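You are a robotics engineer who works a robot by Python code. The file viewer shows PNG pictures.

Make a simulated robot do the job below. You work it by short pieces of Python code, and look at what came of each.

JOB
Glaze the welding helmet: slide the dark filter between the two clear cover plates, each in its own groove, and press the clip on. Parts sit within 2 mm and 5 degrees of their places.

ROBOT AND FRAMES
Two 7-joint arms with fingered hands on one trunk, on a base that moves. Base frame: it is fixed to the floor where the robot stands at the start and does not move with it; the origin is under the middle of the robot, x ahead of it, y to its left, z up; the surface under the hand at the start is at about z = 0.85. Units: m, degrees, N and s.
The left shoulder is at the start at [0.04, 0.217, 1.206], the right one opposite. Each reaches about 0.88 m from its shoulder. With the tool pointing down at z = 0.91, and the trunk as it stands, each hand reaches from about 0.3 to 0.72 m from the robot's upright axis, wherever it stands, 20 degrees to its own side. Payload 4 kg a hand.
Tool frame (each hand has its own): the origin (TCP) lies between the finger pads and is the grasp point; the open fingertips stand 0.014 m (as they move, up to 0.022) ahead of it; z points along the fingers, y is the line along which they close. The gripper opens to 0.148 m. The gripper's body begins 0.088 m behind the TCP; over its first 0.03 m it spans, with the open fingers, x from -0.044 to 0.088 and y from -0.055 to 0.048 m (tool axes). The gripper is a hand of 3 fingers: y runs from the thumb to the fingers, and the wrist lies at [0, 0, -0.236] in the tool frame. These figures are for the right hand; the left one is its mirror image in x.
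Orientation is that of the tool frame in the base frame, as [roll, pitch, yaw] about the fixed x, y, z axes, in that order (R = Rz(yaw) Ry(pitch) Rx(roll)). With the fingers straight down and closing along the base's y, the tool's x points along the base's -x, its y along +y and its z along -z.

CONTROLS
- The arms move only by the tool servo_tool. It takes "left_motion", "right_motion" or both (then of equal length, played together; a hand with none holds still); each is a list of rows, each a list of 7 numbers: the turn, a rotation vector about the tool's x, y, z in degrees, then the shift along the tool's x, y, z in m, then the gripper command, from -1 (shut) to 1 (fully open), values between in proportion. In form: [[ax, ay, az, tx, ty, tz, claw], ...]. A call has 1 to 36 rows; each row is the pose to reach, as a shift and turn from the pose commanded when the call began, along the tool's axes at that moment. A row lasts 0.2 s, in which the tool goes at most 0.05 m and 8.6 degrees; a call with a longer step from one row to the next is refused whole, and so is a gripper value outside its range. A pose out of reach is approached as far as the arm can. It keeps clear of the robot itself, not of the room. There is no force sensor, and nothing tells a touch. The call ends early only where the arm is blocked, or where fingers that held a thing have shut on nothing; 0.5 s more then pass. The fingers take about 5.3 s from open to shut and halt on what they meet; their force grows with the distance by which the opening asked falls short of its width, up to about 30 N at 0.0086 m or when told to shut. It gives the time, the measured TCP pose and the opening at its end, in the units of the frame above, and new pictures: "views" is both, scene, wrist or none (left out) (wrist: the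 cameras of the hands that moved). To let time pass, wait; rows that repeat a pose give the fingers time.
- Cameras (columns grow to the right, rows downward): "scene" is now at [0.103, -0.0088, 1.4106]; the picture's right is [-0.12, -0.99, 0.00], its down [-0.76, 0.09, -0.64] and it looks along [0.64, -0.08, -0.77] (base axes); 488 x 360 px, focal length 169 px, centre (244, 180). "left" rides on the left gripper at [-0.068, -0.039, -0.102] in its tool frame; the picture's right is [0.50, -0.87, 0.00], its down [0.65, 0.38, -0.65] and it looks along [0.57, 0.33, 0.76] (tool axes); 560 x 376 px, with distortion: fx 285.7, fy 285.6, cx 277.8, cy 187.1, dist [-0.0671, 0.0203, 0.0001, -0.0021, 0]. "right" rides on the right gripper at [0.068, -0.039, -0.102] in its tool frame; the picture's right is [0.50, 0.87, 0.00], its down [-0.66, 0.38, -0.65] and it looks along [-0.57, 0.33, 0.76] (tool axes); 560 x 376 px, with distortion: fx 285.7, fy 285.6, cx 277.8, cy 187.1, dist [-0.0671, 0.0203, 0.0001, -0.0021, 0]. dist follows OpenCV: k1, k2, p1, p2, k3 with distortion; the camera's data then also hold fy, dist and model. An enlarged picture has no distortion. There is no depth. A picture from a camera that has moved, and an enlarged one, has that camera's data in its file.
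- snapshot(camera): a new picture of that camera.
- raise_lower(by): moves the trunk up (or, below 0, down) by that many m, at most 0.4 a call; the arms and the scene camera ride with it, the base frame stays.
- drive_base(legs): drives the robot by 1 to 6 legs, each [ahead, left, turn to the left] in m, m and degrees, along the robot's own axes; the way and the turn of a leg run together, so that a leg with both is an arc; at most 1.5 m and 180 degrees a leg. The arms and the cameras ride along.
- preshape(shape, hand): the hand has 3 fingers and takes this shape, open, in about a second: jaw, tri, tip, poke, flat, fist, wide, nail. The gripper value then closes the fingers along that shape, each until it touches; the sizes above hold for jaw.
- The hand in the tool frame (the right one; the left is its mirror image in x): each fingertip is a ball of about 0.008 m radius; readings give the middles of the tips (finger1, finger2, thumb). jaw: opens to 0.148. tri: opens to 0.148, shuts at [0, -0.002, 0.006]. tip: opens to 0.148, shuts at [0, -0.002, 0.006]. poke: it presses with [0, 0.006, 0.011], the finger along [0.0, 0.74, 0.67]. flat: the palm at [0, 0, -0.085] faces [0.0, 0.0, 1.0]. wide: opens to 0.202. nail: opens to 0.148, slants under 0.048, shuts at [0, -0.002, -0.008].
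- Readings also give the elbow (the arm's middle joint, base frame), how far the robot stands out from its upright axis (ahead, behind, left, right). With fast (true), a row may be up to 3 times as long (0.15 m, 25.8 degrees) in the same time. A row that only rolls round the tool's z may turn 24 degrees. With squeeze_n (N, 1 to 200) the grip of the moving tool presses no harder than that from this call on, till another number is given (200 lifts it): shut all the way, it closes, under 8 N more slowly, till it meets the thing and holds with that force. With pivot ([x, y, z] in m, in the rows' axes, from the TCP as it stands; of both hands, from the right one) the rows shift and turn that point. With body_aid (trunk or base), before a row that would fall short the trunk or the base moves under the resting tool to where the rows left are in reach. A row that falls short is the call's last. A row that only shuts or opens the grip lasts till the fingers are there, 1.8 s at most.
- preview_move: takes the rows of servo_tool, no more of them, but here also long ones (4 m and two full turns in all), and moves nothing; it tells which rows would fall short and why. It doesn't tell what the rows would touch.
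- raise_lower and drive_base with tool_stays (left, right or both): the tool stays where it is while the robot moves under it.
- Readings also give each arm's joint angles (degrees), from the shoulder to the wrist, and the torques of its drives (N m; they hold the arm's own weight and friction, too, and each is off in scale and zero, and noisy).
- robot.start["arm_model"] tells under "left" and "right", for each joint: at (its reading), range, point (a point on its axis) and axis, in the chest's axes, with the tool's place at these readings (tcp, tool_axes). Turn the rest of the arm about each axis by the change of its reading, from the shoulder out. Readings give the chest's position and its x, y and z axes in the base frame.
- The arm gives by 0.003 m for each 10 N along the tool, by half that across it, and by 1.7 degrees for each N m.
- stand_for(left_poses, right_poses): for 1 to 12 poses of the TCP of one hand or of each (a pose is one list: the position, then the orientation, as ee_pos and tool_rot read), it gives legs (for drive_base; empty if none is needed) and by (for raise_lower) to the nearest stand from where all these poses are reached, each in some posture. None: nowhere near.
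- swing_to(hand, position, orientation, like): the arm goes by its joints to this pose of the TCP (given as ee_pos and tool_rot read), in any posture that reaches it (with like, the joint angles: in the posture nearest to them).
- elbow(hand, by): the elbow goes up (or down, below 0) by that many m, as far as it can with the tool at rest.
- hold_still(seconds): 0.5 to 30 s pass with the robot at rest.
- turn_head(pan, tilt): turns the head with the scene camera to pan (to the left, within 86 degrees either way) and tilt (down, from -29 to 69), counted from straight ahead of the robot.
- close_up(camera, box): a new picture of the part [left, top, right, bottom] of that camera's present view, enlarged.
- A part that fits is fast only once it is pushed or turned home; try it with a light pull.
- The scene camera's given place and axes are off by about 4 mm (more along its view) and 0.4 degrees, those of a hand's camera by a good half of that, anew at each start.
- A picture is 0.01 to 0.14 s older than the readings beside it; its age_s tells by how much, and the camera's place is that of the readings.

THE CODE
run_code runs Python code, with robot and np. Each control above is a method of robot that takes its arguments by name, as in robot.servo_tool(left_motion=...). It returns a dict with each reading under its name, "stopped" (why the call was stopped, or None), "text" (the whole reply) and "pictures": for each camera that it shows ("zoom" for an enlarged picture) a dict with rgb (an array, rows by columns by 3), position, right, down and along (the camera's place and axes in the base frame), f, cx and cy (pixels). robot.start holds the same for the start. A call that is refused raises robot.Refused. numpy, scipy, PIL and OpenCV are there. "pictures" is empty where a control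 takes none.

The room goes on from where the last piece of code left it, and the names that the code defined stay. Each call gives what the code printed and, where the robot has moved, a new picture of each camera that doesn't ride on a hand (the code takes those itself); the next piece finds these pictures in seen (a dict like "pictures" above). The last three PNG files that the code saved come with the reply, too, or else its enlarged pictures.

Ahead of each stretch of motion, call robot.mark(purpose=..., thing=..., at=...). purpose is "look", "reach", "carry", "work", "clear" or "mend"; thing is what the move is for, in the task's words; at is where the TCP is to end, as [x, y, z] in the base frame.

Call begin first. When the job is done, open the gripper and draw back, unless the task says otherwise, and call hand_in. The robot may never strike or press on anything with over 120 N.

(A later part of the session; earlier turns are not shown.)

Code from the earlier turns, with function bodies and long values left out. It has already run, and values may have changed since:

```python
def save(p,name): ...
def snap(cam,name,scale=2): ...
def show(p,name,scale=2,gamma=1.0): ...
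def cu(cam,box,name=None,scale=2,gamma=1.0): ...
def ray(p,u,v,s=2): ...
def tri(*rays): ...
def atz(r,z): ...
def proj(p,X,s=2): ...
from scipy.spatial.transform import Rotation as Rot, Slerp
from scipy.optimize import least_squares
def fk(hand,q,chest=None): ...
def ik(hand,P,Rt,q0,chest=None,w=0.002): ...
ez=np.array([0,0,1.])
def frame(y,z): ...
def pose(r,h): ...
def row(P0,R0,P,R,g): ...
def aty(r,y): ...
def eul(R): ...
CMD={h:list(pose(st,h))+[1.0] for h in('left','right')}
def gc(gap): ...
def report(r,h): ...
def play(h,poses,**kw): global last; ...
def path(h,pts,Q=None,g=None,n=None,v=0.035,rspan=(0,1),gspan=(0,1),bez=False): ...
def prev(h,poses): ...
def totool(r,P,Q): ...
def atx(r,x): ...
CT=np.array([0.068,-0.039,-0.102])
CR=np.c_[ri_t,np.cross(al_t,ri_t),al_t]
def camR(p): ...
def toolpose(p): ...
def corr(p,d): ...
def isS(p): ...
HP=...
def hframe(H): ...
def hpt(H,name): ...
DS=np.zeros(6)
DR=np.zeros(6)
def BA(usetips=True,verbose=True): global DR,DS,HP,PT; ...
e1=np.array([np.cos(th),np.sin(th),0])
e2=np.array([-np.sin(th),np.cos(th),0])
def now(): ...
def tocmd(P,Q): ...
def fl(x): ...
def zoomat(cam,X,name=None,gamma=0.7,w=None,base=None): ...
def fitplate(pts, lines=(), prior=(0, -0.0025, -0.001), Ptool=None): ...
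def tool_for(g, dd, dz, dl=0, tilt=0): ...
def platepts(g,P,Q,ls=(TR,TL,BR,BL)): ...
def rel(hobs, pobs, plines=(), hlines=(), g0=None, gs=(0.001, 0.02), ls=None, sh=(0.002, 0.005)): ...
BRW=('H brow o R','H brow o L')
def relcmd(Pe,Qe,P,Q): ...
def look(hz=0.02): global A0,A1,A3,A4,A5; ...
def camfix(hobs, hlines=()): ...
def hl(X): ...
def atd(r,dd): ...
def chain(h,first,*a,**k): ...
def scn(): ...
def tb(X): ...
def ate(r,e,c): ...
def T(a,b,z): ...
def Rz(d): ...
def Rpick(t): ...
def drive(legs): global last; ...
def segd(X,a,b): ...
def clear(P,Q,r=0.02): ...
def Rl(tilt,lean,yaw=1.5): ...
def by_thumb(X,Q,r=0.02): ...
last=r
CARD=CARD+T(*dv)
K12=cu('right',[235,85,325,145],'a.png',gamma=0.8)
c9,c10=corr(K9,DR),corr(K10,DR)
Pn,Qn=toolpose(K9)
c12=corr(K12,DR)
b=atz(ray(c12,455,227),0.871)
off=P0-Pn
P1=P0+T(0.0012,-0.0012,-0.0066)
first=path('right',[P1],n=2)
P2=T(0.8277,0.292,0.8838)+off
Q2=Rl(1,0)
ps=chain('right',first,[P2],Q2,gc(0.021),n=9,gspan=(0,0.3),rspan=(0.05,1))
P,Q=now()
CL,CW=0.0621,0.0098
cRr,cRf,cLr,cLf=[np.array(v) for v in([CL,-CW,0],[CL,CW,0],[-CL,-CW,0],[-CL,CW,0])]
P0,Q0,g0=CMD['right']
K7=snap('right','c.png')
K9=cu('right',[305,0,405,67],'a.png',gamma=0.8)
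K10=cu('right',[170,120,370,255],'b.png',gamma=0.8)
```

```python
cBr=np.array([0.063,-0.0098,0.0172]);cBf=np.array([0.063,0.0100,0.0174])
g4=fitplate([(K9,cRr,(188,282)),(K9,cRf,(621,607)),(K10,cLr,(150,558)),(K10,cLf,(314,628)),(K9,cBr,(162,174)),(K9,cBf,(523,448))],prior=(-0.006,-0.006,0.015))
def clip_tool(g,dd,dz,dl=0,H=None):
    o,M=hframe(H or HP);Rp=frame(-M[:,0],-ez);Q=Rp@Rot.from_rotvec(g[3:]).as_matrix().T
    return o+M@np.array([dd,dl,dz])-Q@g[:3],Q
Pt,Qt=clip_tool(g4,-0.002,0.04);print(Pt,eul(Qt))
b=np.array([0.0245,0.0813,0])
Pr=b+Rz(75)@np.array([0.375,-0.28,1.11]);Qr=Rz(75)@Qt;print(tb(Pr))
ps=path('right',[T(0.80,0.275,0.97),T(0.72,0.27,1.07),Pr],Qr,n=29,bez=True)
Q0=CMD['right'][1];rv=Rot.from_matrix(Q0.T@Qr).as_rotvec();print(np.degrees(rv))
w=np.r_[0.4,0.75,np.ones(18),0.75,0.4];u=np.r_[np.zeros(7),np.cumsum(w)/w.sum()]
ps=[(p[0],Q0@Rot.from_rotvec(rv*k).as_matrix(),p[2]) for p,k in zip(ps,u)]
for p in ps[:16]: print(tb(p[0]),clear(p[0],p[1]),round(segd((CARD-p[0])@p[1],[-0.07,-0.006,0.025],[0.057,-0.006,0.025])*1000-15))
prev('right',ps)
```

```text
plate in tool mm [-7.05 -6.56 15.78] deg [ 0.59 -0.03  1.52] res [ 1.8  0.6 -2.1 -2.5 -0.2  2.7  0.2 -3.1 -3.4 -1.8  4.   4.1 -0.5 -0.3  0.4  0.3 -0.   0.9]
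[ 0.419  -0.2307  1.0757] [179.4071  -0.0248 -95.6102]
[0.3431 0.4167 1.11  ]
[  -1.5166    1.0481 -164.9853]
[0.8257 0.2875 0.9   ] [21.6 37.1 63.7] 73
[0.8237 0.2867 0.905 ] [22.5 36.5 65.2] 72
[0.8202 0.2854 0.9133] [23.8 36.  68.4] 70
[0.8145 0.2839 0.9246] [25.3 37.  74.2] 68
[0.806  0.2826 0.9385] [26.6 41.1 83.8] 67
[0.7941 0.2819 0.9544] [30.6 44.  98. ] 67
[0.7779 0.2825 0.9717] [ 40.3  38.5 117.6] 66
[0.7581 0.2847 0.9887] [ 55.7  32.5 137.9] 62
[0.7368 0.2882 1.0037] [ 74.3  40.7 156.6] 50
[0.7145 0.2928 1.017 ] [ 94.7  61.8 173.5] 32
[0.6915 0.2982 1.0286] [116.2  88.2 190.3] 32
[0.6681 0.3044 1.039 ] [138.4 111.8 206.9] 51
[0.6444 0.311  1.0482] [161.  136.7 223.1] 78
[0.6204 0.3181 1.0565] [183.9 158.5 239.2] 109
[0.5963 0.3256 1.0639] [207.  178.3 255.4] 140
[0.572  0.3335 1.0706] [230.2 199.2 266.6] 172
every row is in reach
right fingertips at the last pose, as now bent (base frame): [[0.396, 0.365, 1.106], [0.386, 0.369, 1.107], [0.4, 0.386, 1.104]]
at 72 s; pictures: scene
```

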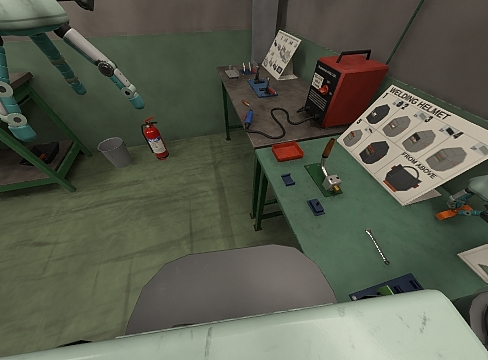

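```python
K9h,K10h=K9,K10
robot.mark(purpose='carry',thing='clip',at=[0.42,-0.231,1.06])
r=play('right',ps)
K7=snap('right','a.png')
if r['stopped'] is None and r['right_finger_gap']>0.008:
    r=drive([[-0.01,0.012,-75]])
    P,Q=now();print(P,eul(Q))
    K0=cu('scene',[255,110,395,215],'b.png',gamma=0.8);K7=snap('right','c.png')
```

```text
t 78.9 stopped None
 pos [0.3942 0.3715 1.1094] rot [179.4, 0.1, -20.7] gap 0.0116 | err mm [ 2.2  0.4 -0.6] deg [ 0.04  0.12 -0.09]
 tips [[0.0038, 0.0044, 0.0049], [-0.0062, 0.0053, 0.0024], [-0.001, -0.0158, 0.0065]]
 q [107.0, 59.8, -81.9, 123.2, -117.2, 131.0, 24.5] tau [12.71, -3.27, 5.57, -0.97, -0.06, 0.04, -0.02]
 chest [0.0238, 0.0882, 1.2042] base [0.0245, 0.0813, 74.9]
t 82.7 stopped None
 pos [ 0.3832 -0.1968  1.1107] rot [179.4, 0.1, -95.6] gap 0.0115 | err mm [-1.9 -8.4  0.7] deg [ 0.12 -0.01 -0.09]
 tips [[0.0038, 0.0044, 0.0049], [-0.0062, 0.0053, 0.0024], [-0.0002, -0.0145, 0.0056]]
 q [107.0, 59.9, -82.0, 123.2, -117.2, 130.9, 24.5] tau [12.66, -4.54, 5.75, -0.89, -0.01, 0.04, 0.01]
 chest [0.0138, 0.0861, 1.2043] base [0.0096, 0.0909, -0.0]
[ 0.3826 -0.1951  1.1083] [179.3848   0.1947 -95.6029]
at 83 s; pictures: scene, a.png, b.png, c.png
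```

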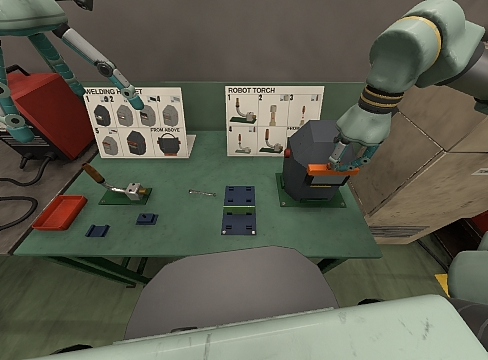

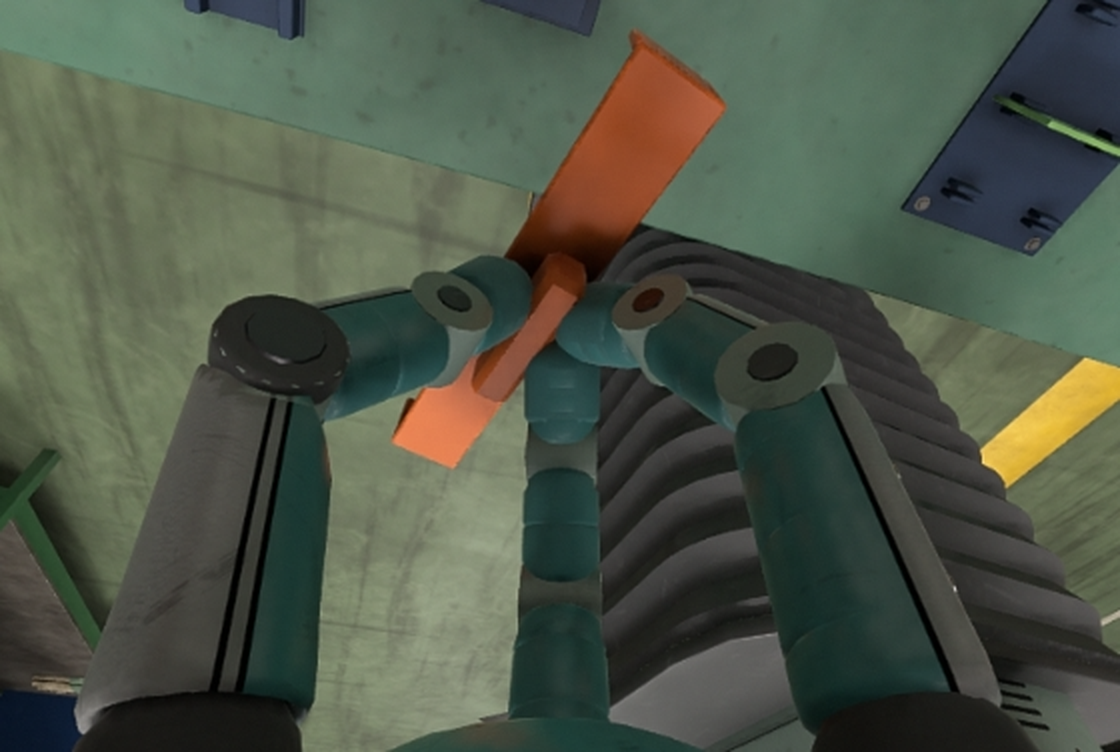

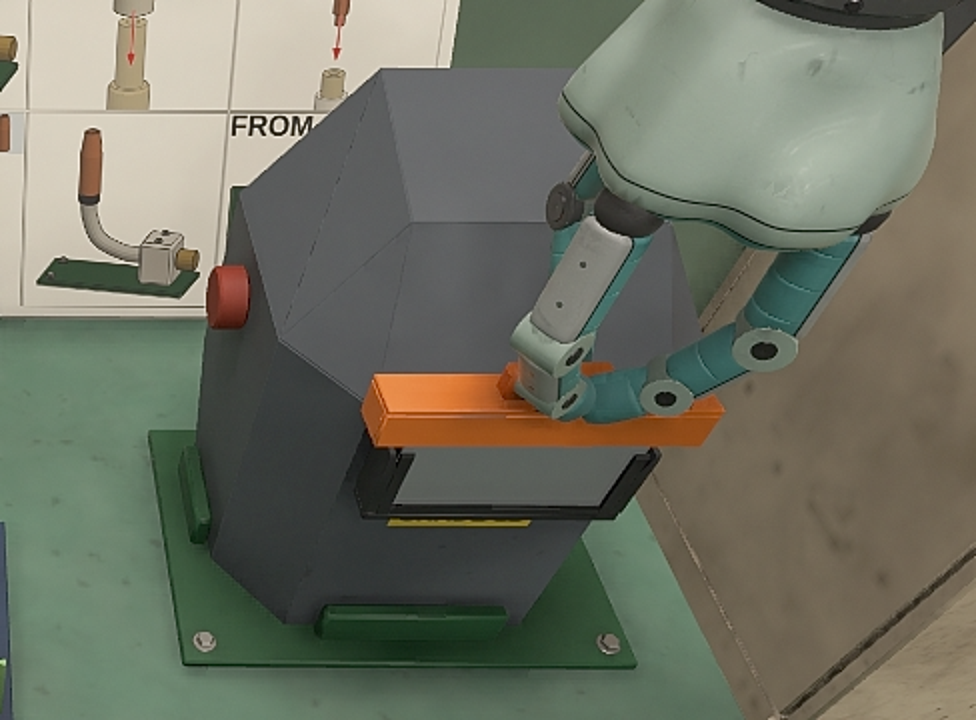

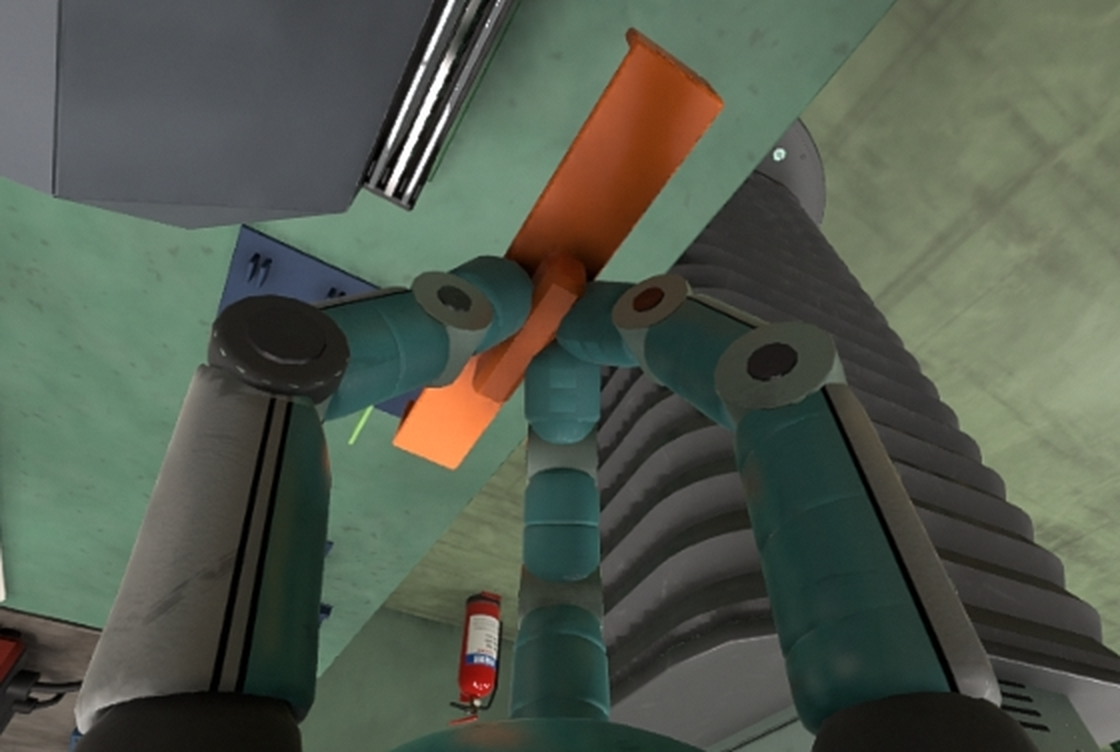

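```python
M1=cu('right',[290,0,390,67],'a.png',gamma=0.8)
M2=cu('right',[170,185,260,245],'b.png',gamma=0.8)
M3=cu('scene',[302,160,366,190],'c.png',gamma=0.7)
```

```text
at 83 s; pictures: a.png, b.png, c.png
```

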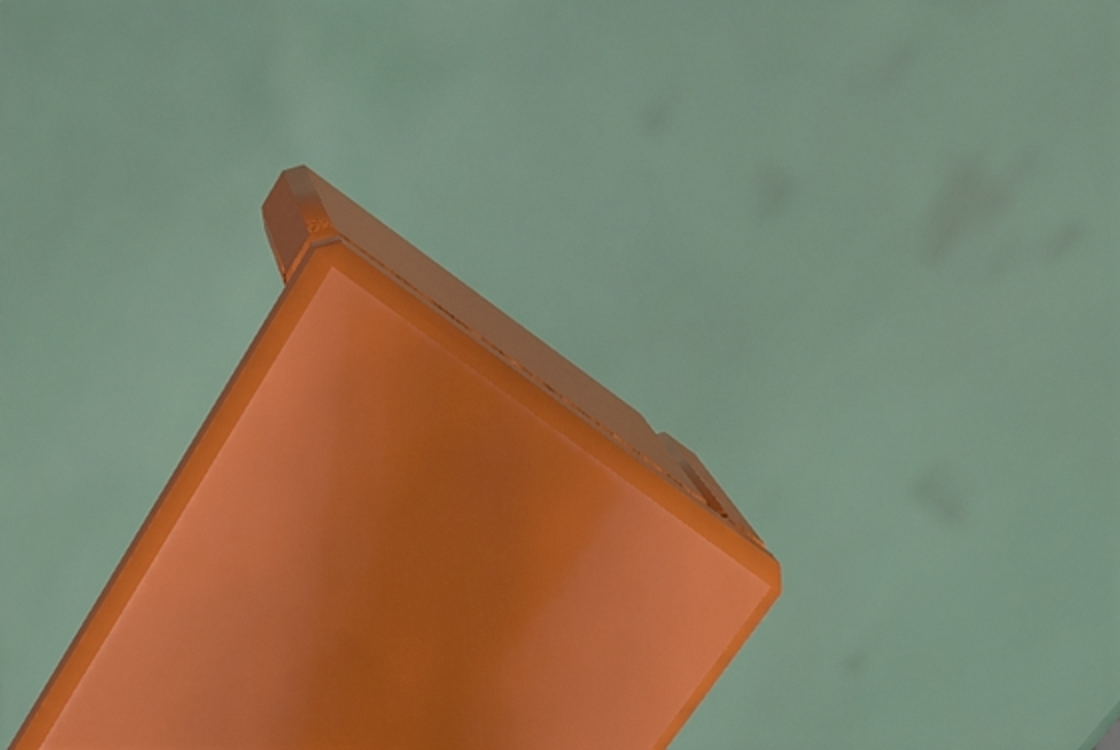

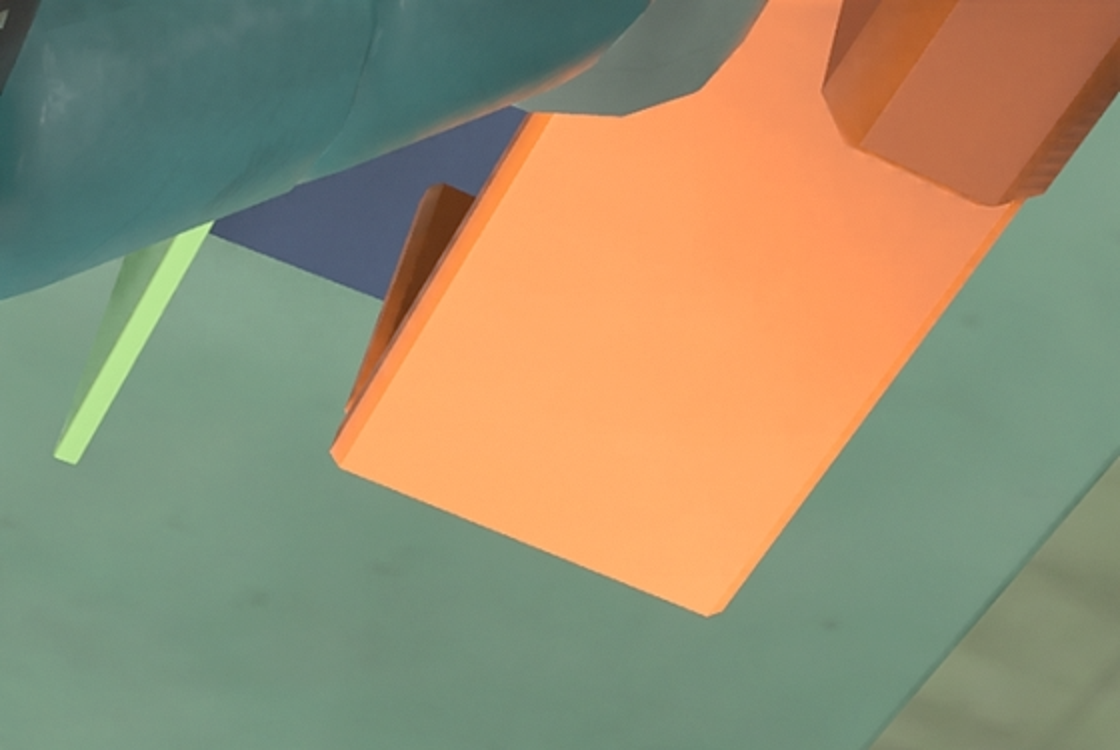

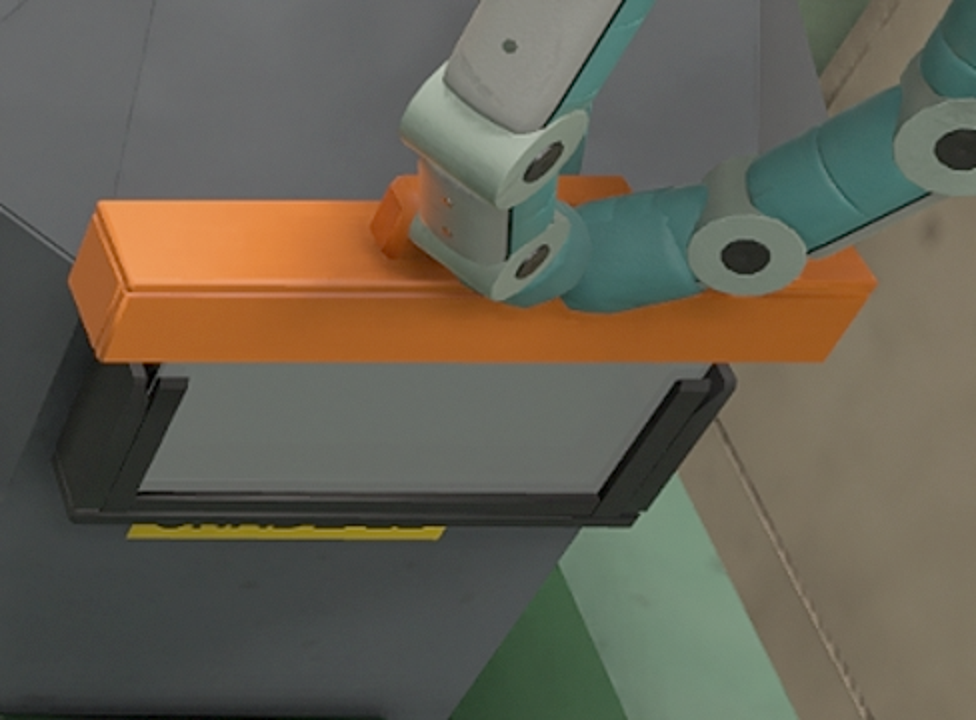

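```python
M4=cu('right',[150,60,240,120],'a.png',gamma=0.6)
for n in['H wf o L','H wf i L','H wb o L','H brow o L']: print(n,proj(corr(M4,DR),hpt(HP,n)))
for n in['H r0 o L','H r0 i L','H r0 o R','H r0 i R']: print(n,proj(corr(M3,DS),hpt(HP,n)))
```

```text
H wf o L [[657.7405 557.9093]]
H wf i L [[673.3114 524.6292]]
H wb o L [[380.8064 412.5663]]
H brow o L [[270.7266 557.0022]]
H r0 o L [[162.194  377.1385]]
H r0 i L [[190.873  377.2959]]
H r0 o R [[712.6107 380.1589]]
H r0 i R [[683.8832 380.0012]]
at 83 s; pictures: a.png
```

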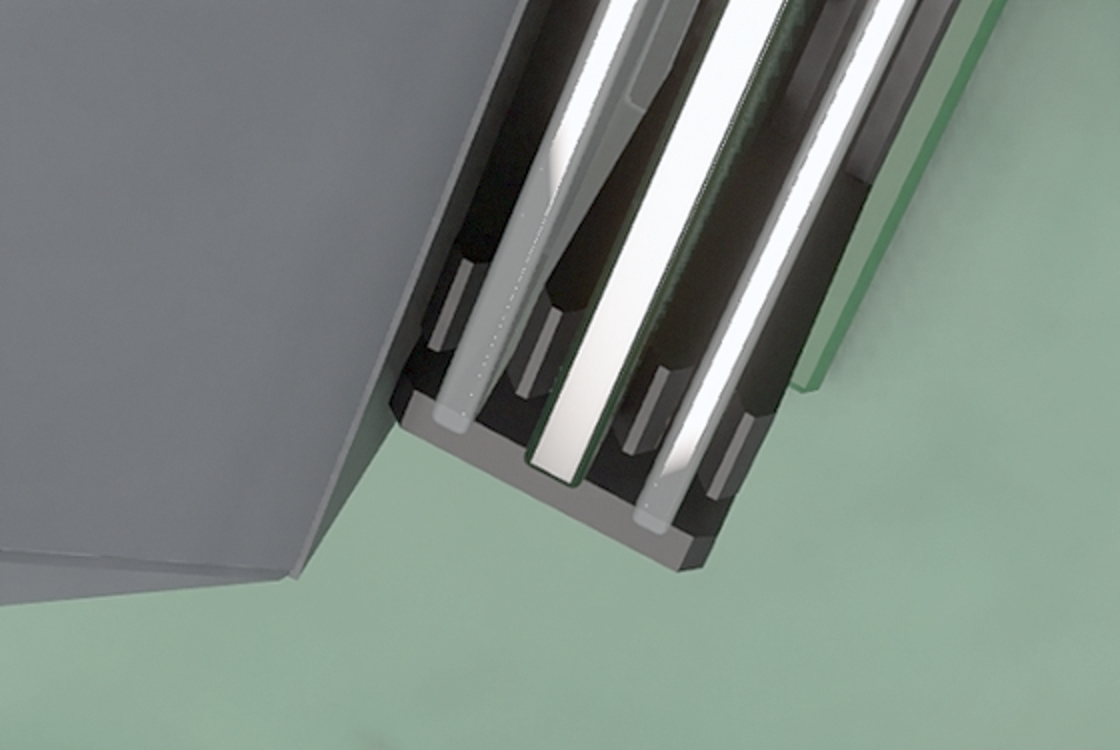

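```python
SH=np.array([0.0621,0.0096,0.0008,0.018,0.003])
def cpt(S,n):
    L,W,c,H,t=S
    return np.array({'Rr':[L,-W,0],'Rf':[L,W,0],'Lr':[-L,-W,0],'Lf':[-L,W,0],'Rbo':[L+c,-W,H-c],'Rbr':[L,-W-c,H-c],'Rbi':[L+2*c-t,-W-c,H-c],'Rsk':[L+c,W+c-0.0006,H-0.0006],
     'Lbi':[-(L+c-t),-W,H-c],'Lbo':[-L-c,-W,H-c],'Lfb':[-L-c+0.0006,W+c,H-0.0006],'Rfb':[L+c-0.0006,W+c,H-0.0006],'Rc1':[L+c,-W,c],'Rc2':[L,-W-c,c],'Rc3':[L+c,W,c],'Rc4':[L,W+c,c]}[n])
def relclip(hobs,cobs,hlines=(),g0=None,ss=(0.0005,0.0005,0.0002,0.001,0.0005),clines=()):
    ph=[o[0] for o in cobs if not isS(o[0])][0];Pn,Qn=toolpose(ph)
    def un(x): return Pn+x[:3],Rot.from_rotvec(x[3:6]).as_matrix()@Qn,x[12:18],x[18:23]
    def C(x,p):
        if isS(p): return corr(p,DS+x[6:12])
        P,Q,_,_=un(x);q=dict(p);q['position']=P+Q@CT;q['right'],q['down'],q['along']=(Q@CR).T;return corr(q,DR)
    def ld(ab,uv):
        a,b=ab;d=(b-a)/np.linalg.norm(b-a);e=np.array(uv)-a;return d[0]*e[1]-d[1]*e[0]
    def f(x):
        P,Q,g,S=un(x);res=[];sg=lambda p:1.5 if isS(p) else 2.5
        for p,n,uv in hobs: res+=list((proj(C(x,p),hpt(HP,n))[0]-uv)/sg(p))
        for p,n,uv in cobs: res+=list((proj(C(x,p),platepts(g,P,Q,[cpt(S,n)]))[0]-uv)/sg(p))
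        for p,a,b,uv in clines: res.append(ld(proj(C(x,p),platepts(g,P,Q,[cpt(S,a),cpt(S,b)])),uv)/sg(p))
        for p,a,b,uv in hlines: res.append(ld(proj(C(x,p),[hpt(HP,a)-0.0002*e1,hpt(HP,b)-0.0002*e1]),uv)/sg(p))
        return np.r_[res,x[:3]/0.003,x[3:6]/0.004,x[6:9]/0.002,x[9:12]/0.003,(g[:3]-g0[:3])/0.002,(g[3:]-g0[3:])/0.05,(S-SH)/ss]
    s=least_squares(f,np.r_[np.zeros(12),g0,SH],x_scale=0.001);P,Q,g,S=un(s.x)
    print('res',s.fun.round(1));print('tool',P,eul(Q),'g',(g[:3]*1000).round(2),np.degrees(g[3:]).round(2),'shape',(S*1000).round(2))
    print('Rr Rf Lr Lf Rfb Lfb in helmet mm\n',hl(platepts(g,P,Q,[cpt(S,n) for n in('Rr','Rf','Lr','Lf','Rfb','Lfb')])))
    return P,Q,g,S
Pe,Qe,g4,S=relclip([(M4,'H wf o L',(678,571)),(M4,'H wf i L',(693,537)),(M4,'H wb o L',(400,425)),(M4,'H wb i L',(416,391)),(M4,'H r0 o L',(713,498)),(M4,'H r0 i L',(751,413)),(M4,'H r1 o L',(627,453)),(M4,'H r2 o L',(520,397)),(M4,'H r3 o L',(433,350)),(M4,'H r3 i L',(469,260)),(M3,'H r0 o L',(160,379)),(M3,'H r0 i L',(188,379)),(M3,'H r0 i R',(681,381)),(M3,'H r0 o R',(709,381))],
 [(M1,'Rr',(333,267)),(M1,'Rf',(769,587)),(M1,'Rbo',(304,166)),(M1,'Rbr',(285,171)),(M1,'Rbi',(262,207)),(M1,'Rsk',(695,454)),(M1,'Rc1',(340,242)),(M1,'Rc2',(313,249)),(M1,'Rc3',(779,562)),(M1,'Rc4',(781,593)),(M2,'Lr',(341,467)),(M2,'Lf',(707,616)),(M2,'Lbi',(441,184)),
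  (M3,'Lr',(100,201)),(M3,'Lf',(130,285)),(M3,'Rf',(874,282)),(M3,'Lfb',(104,361)),(M3,'Rfb',(824,362)),(M3,'Lbo',(69,281))],[(M4,*BRW,(527,0)),(M4,*BRW,(298,577))],g0=g4)
```

```text
res [ 0.5  0.5  0.8  0.8  1.   1.   0.3  0.5 -0.4 -0.5  0.   0.5 -0.2 -0.7  0.3 -0.8  0.1 -0.7 -0.1  0.2 -0.2 -0.4  0.2 -0.3 -0.3  0.3  0.1  0.4 -0.4 -0.8  0.6
 -0.5  0.4 -0.2 -1.6  0.5 -0.6  0.2  0.3  0.4  0.8  0.3  0.7  0.5  0.1  0.8 -0.  -0.8 -0.8 -0.6 -0.2 -1.   0.6  1.3  0.7  1.6  1.6 -1.7  0.8 -0.5 -1.6  1.2
 -0.5 -0.4 -0.9 -0.2 -1.2 -0.9  0.5 -0.  -0.2  0.2  0.4 -0.2  0.2 -0.1 -0.6 -0.  -0.2 -0.1  0.1 -0.  -0.5 -1.  -0.  -0.3  0.   0.4 -0.7  1.  -0.6]
tool [ 0.3841 -0.1951  1.1076] [179.2814   0.2385 -95.6465] g [-6.87 -6.65 14.8 ] [-2.34 -0.05  0.67] shape [62.11  9.79  0.66 18.99  2.71]
Rr Rf Lr Lf Rfb Lfb in helmet mm
 [[-30.28 -31.02  72.11]
 [-49.84 -31.3   73.16]
 [-32.04  93.2   72.68]
 [-51.59  92.91  73.73]
 [-51.48 -31.3   54.83]
 [-53.24  93.04  55.4 ]]
at 83 s; pictures: none, as the robot has not moved
```

```python
SH=S.copy()
P,Q=now();CMD['right']=[P,Q,-1.0]
Pt,Qt=clip_tool(g4,-0.0025,0.0305);Pc_,Qc_=relcmd(Pe,Qe,Pt,Qt)
robot.mark(purpose='carry',thing='clip',at=fl(Pc_))
r=play('right',path('right',[Pc_+[-0.003,0,0.035],Pc_],Qc_,n=7,bez=True))
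def lookc():
    global M1,M2,M3,M5,M6
    M1=cu('right',[290,0,390,67],'a.png',gamma=0.6)
    M2=cu('right',[170,175,275,245],'b.png',gamma=0.6)
    M3=zoomat('scene',hframe(HP)[0]+0.008*ez,'c.png',gamma=0.6,w=60)
    M5=cu('right',[240,85,330,145])
lookc()
```

```text
t 84.5 stopped None
 pos [ 0.4174 -0.2343  1.0667] rot [-177.6, -0.3, -96.6] gap 0.0117 | err mm [ 1.4 -4.   1.2] deg [-0.19  0.06 -0.18]
 tips [[0.0038, 0.0044, 0.0049], [-0.0062, 0.0053, 0.0024], [0.0003, -0.0144, 0.0047]]
 q [102.0, 63.8, -85.2, 120.2, -123.2, 124.0, 20.6] tau [11.93, -2.44, 6.15, -0.47, -0.16, -0.13, 0.04]
 chest [0.0136, 0.0856, 1.2043] base [0.0096, 0.0909, -0.0]
at 85 s; pictures: scene, a.png, b.png, c.png
```

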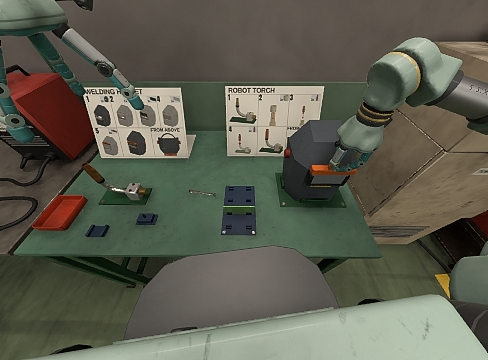

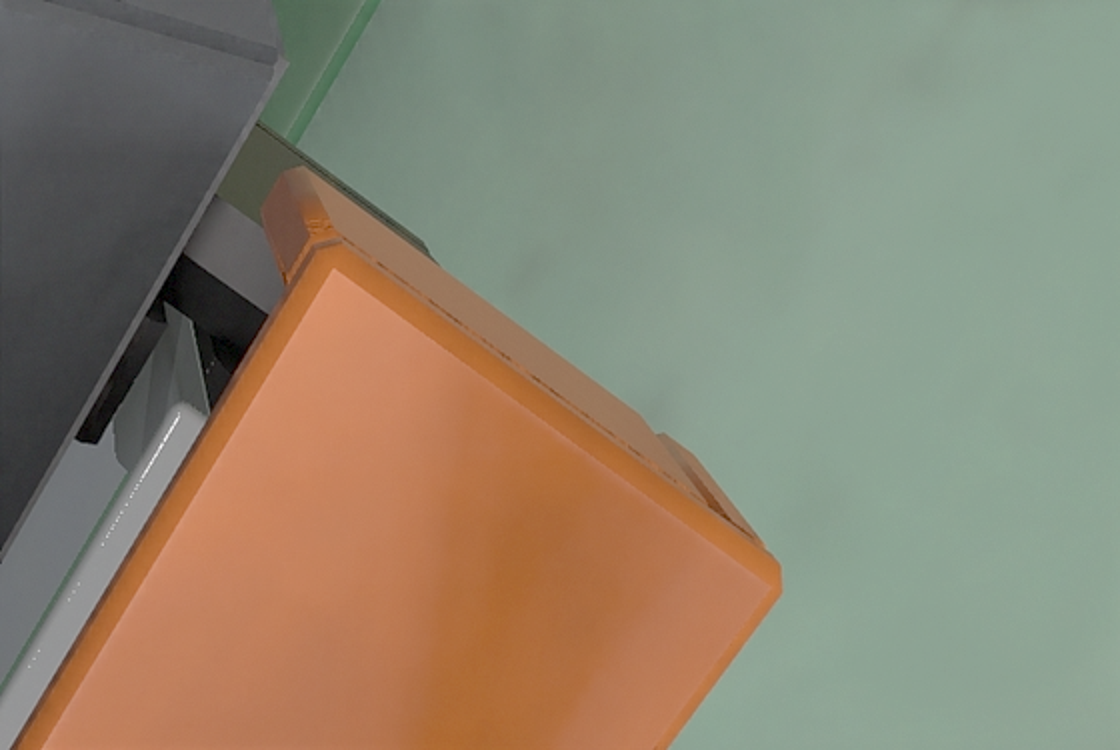

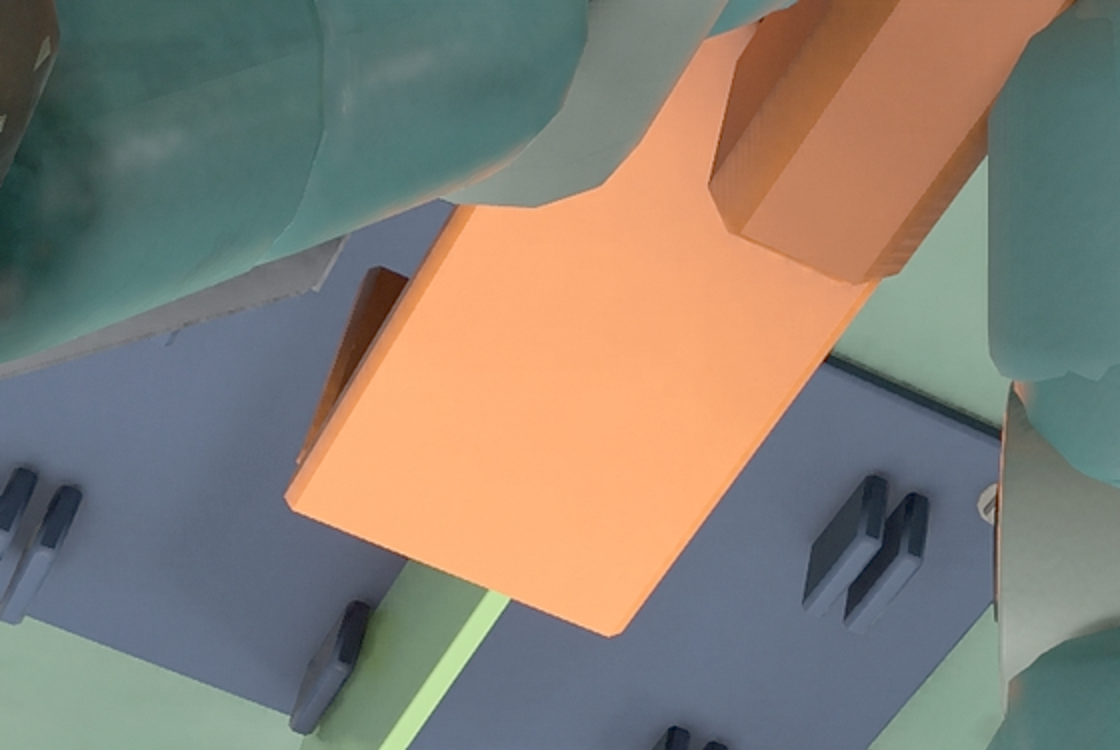

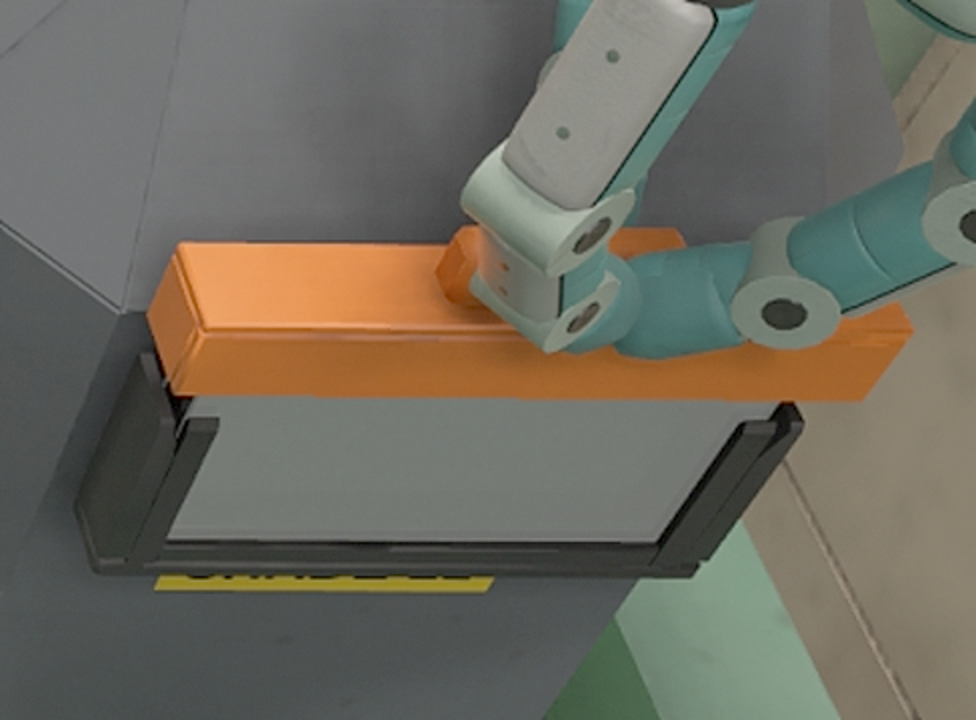

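```python
WO=('H wb o R','H wf o R');WI=('H wb i R','H wf i R')
def handclip(dx=0,dy=0): return [(M1,n,(u+dx,v+dy)) for n,(u,v) in [('Rr',(334,268)),('Rf',(770,588)),('Rbo',(304,167)),('Rbr',(285,172)),('Rbi',(262,208)),('Rsk',(695,455)),('Rc1',(341,243)),('Rc2',(314,250)),('Rc3',(780,563)),('Rc4',(782,594))]]+[(M2,'Lr',(294,510)),(M2,'Lf',(610,637)),(M2,'Lbi',(380,266))]
def scn(dx=0,dy=0): return [(M3,n,(u+dx,v+dy)) for n,(u,v) in [('H r0 o L',(189,420)),('H r0 i L',(219,420)),('H r0 i R',(746,422)),('H r0 o R',(776,422)),('H wb o L',(141,355))]]
Pe,Qe,g4,S=relclip(scn(),handclip()+[(M3,'Lr',(180,244)),(M3,'Lf',(205,328)),(M3,'Rf',(911,331)),(M3,'Lfb',(175,395)),(M3,'Rfb',(865,400)),(M3,'Lbo',(148,316))],
 [(M1,*WO,(217,195)),(M1,*WO,(260,223)),(M1,*WI,(183,255)),(M1,*WI,(268,314)),(M1,*BRW,(289,62)),(M1,*BRW,(0,565)),(M2,*BRW,(317,291))],g0=g4)
```

```text
res [ 0.2 -0.3  0.6 -0.2 -0.2  0.4  0.3  0.5 -0.7 -0.4 -0.6 -0.6  0.7 -0.6  0.4 -0.3 -1.5  0.4 -0.6  0.2  0.6  0.1  0.6  0.5  0.6  0.7  0.2  0.8  0.  -0.9 -0.5
 -0.7 -0.7 -1.1  0.4  1.4 -0.2  1.6  1.4 -1.5  1.2 -1.1  0.5  1.3 -1.6  0.4 -1.4 -0.6 -0.7 -1.7  1.5  0.9 -0.1 -0.3  0.5  0.3  0.  -0.5  0.2 -0.3 -0.1  0.5
 -0.1 -0.2 -0.2 -0.4 -0.  -0.1  0.1  0.1  0.   0.  -0.   0.3  0.  -0.  -0.   0. ]
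tool [ 0.4175 -0.231   1.0644] [-177.5237   -0.0026  -96.4923] g [-7.04 -6.51 14.92] [-2.24 -0.    0.61] shape [62.26  9.81  0.66 18.95  2.71]
Rr Rf Lr Lf Rfb Lfb in helmet mm
 [[  7.28 -62.81  30.01]
 [-12.33 -62.82  29.93]
 [  7.22  61.72  30.04]
 [-12.4   61.71  29.96]
 [-12.92 -62.87  11.58]
 [-12.98  61.78  11.61]]
at 85 s; pictures: none, as the robot has not moved
```

```python
SH=S.copy()
Pc_=CMD['right'][0]+T(0.0002,0.0004,-0.0095)
robot.mark(purpose='carry',thing='clip',at=fl(Pc_))
r=play('right',path('right',[Pc_],n=3))
lookc()
```

```text
t 85.5 stopped None
 pos [ 0.4187 -0.2331  1.0572] rot [-177.6, -0.3, -96.7] gap 0.0117 | err mm [ 2.4 -3.2  1.2] deg [-0.19  0.06 -0.28]
 tips [[0.0038, 0.0044, 0.0049], [-0.0062, 0.0053, 0.0024], [0.0003, -0.0144, 0.0047]]
 q [100.7, 64.0, -85.3, 120.6, -123.6, 122.8, 21.4] tau [11.8, -2.21, 6.11, -0.41, -0.12, -0.14, -0.01]
 chest [0.0137, 0.0856, 1.2043] base [0.0096, 0.0909, -0.0]
at 86 s; pictures: scene, a.png, b.png, c.png
```

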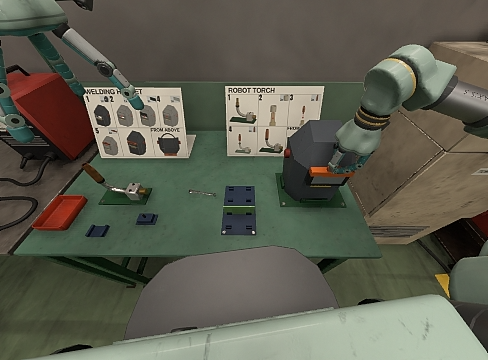

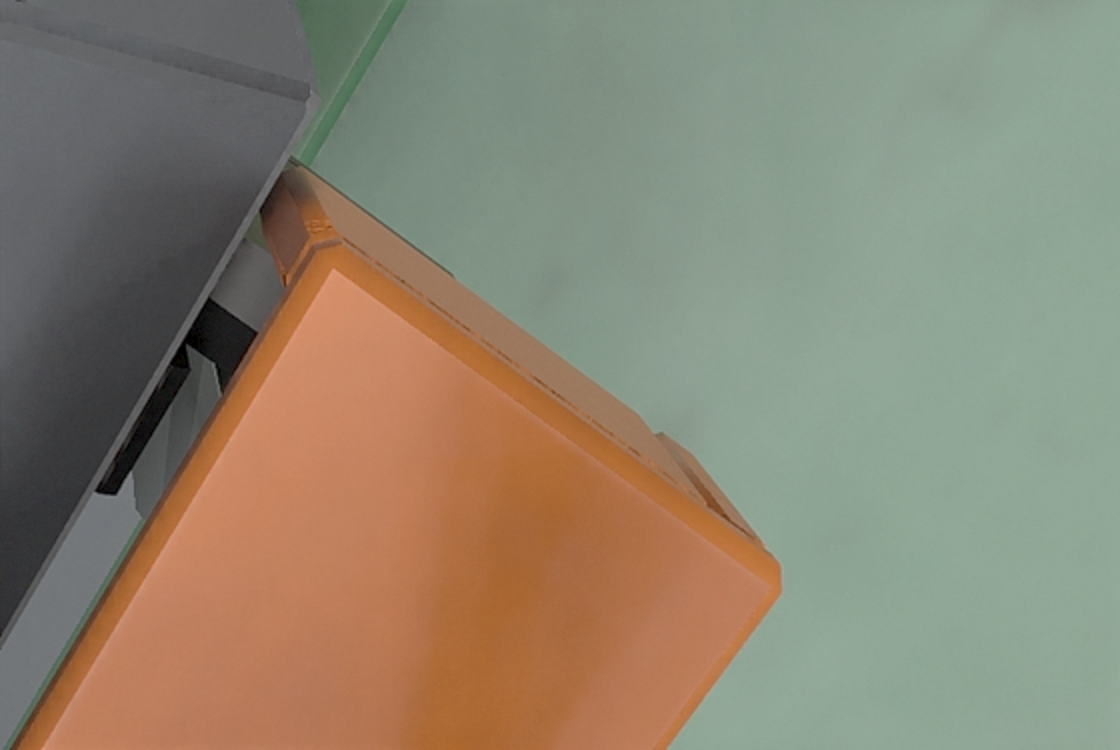

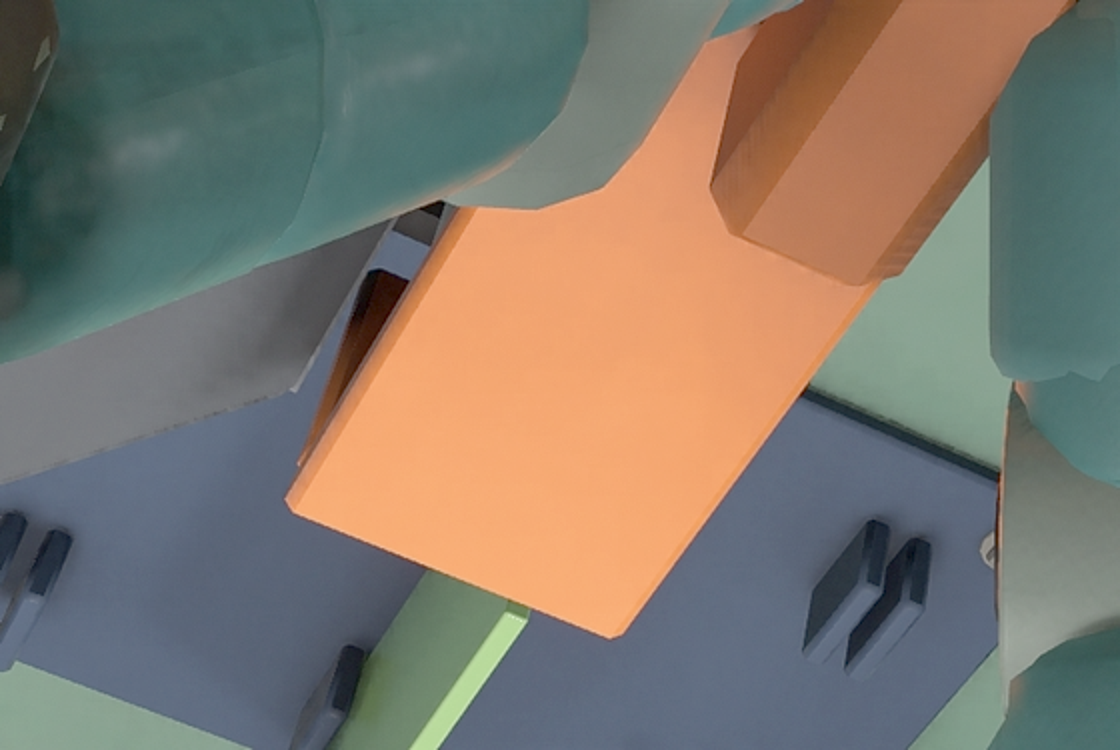

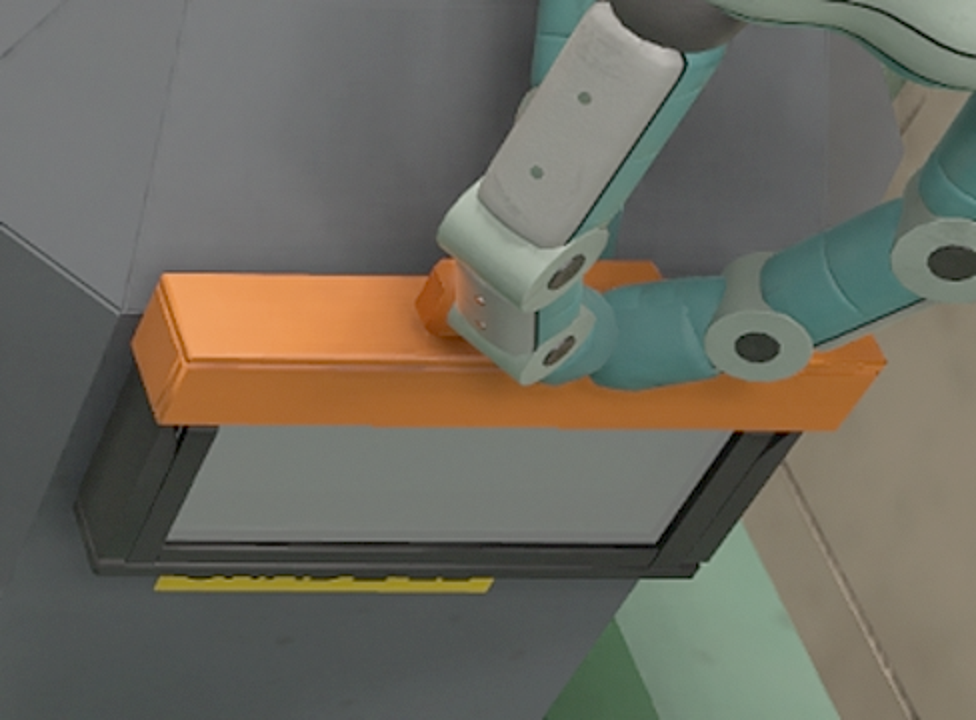

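```python
LO=('H wb o L','H wf o L');LI=('H wb i L','H wf i L')
hc=handclip()[:10]+[(M2,'Lr',(295,513)),(M2,'Lf',(611,639)),(M2,'Lbi',(381,269))]
Pe,Qe,g4,S=relclip(scn(0,1),hc+[(M3,'Lr',(164,275)),(M3,'Lf',(189,359)),(M3,'Rf',(884,363)),(M3,'Lfb',(160,424)),(M3,'Rfb',(838,430)),(M3,'Lbo',(133,345))],
 [(M1,*WO,(247,238)),(M1,*WO,(267,253)),(M1,*WI,(210,296)),(M1,*WI,(257,331)),(M1,*BRW,(319,97)),(M1,*BRW,(0,650)),(M2,*BRW,(295,392)),(M2,*LO,(393,230)),(M2,*LO,(431,246))],g0=g4)
```

```text
res [ 0.5  0.   0.8  0.1 -0.3  0.5  0.1  0.6 -0.5 -0.1 -0.6 -0.6  0.8 -0.8  0.2 -0.  -1.6  0.7 -0.5  0.1  0.5  0.2  0.6  0.5  0.6  0.7  0.3  0.7  0.1 -1.  -0.3
 -1.  -0.3 -1.   0.4  1.2 -0.   1.2  1.1 -2.   1.  -1.2 -0.2  1.  -1.1  0.4 -1.6 -0.7 -0.6 -0.5  0.4  0.9  0.4 -0.9  0.1 -0.3 -0.5  0.5  0.1 -0.4  0.8 -0.7
  0.2  0.1 -0.3 -0.6 -0.2 -0.3  0.1 -0.   0.1  0.1  0.  -0.  -0.   0.2  0.  -0.   0.1 -0.1]
tool [ 0.4182 -0.231   1.0561] [-177.5173    0.0966  -96.5855] g [-7.13 -6.39 15.04] [-2.24 -0.09  0.55] shape [62.34  9.83  0.66 19.    2.68]
Rr Rf Lr Lf Rfb Lfb in helmet mm
 [[  7.89 -62.69  21.37]
 [-11.76 -62.69  21.29]
 [  7.92  61.99  21.81]
 [-11.74  61.99  21.73]
 [-12.34 -62.68   2.88]
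 [-12.32  62.12   3.32]]
at 86 s; pictures: none, as the robot has not moved
```

```python
Pc_=CMD['right'][0]+T(-0.0002,0.0002,-0.006)
robot.mark(purpose='work',thing='clip, pressed onto the frame',at=fl(Pc_-0.006*ez))
r=play('right',path('right',[Pc_],n=3))
lookc()
```

```text
t 86.6 stopped None
 pos [ 0.417  -0.2318  1.0512] rot [-177.6, -0.3, -96.7] gap 0.0116 | err mm [ 0.9 -2.1  1.2] deg [-0.19  0.06 -0.28]
 tips [[0.005, 0.005, 0.0048], [-0.0062, 0.0053, 0.0024], [0.0003, -0.0144, 0.0047]]
 q [99.7, 64.1, -85.3, 121.0, -123.9, 121.8, 22.2] tau [12.11, -1.73, 6.01, -0.64, -0.11, -0.09, -0.04]
 chest [0.0139, 0.0857, 1.2043] base [0.0096, 0.0909, -0.0]
at 87 s; pictures: scene, a.png, b.png, c.png
```

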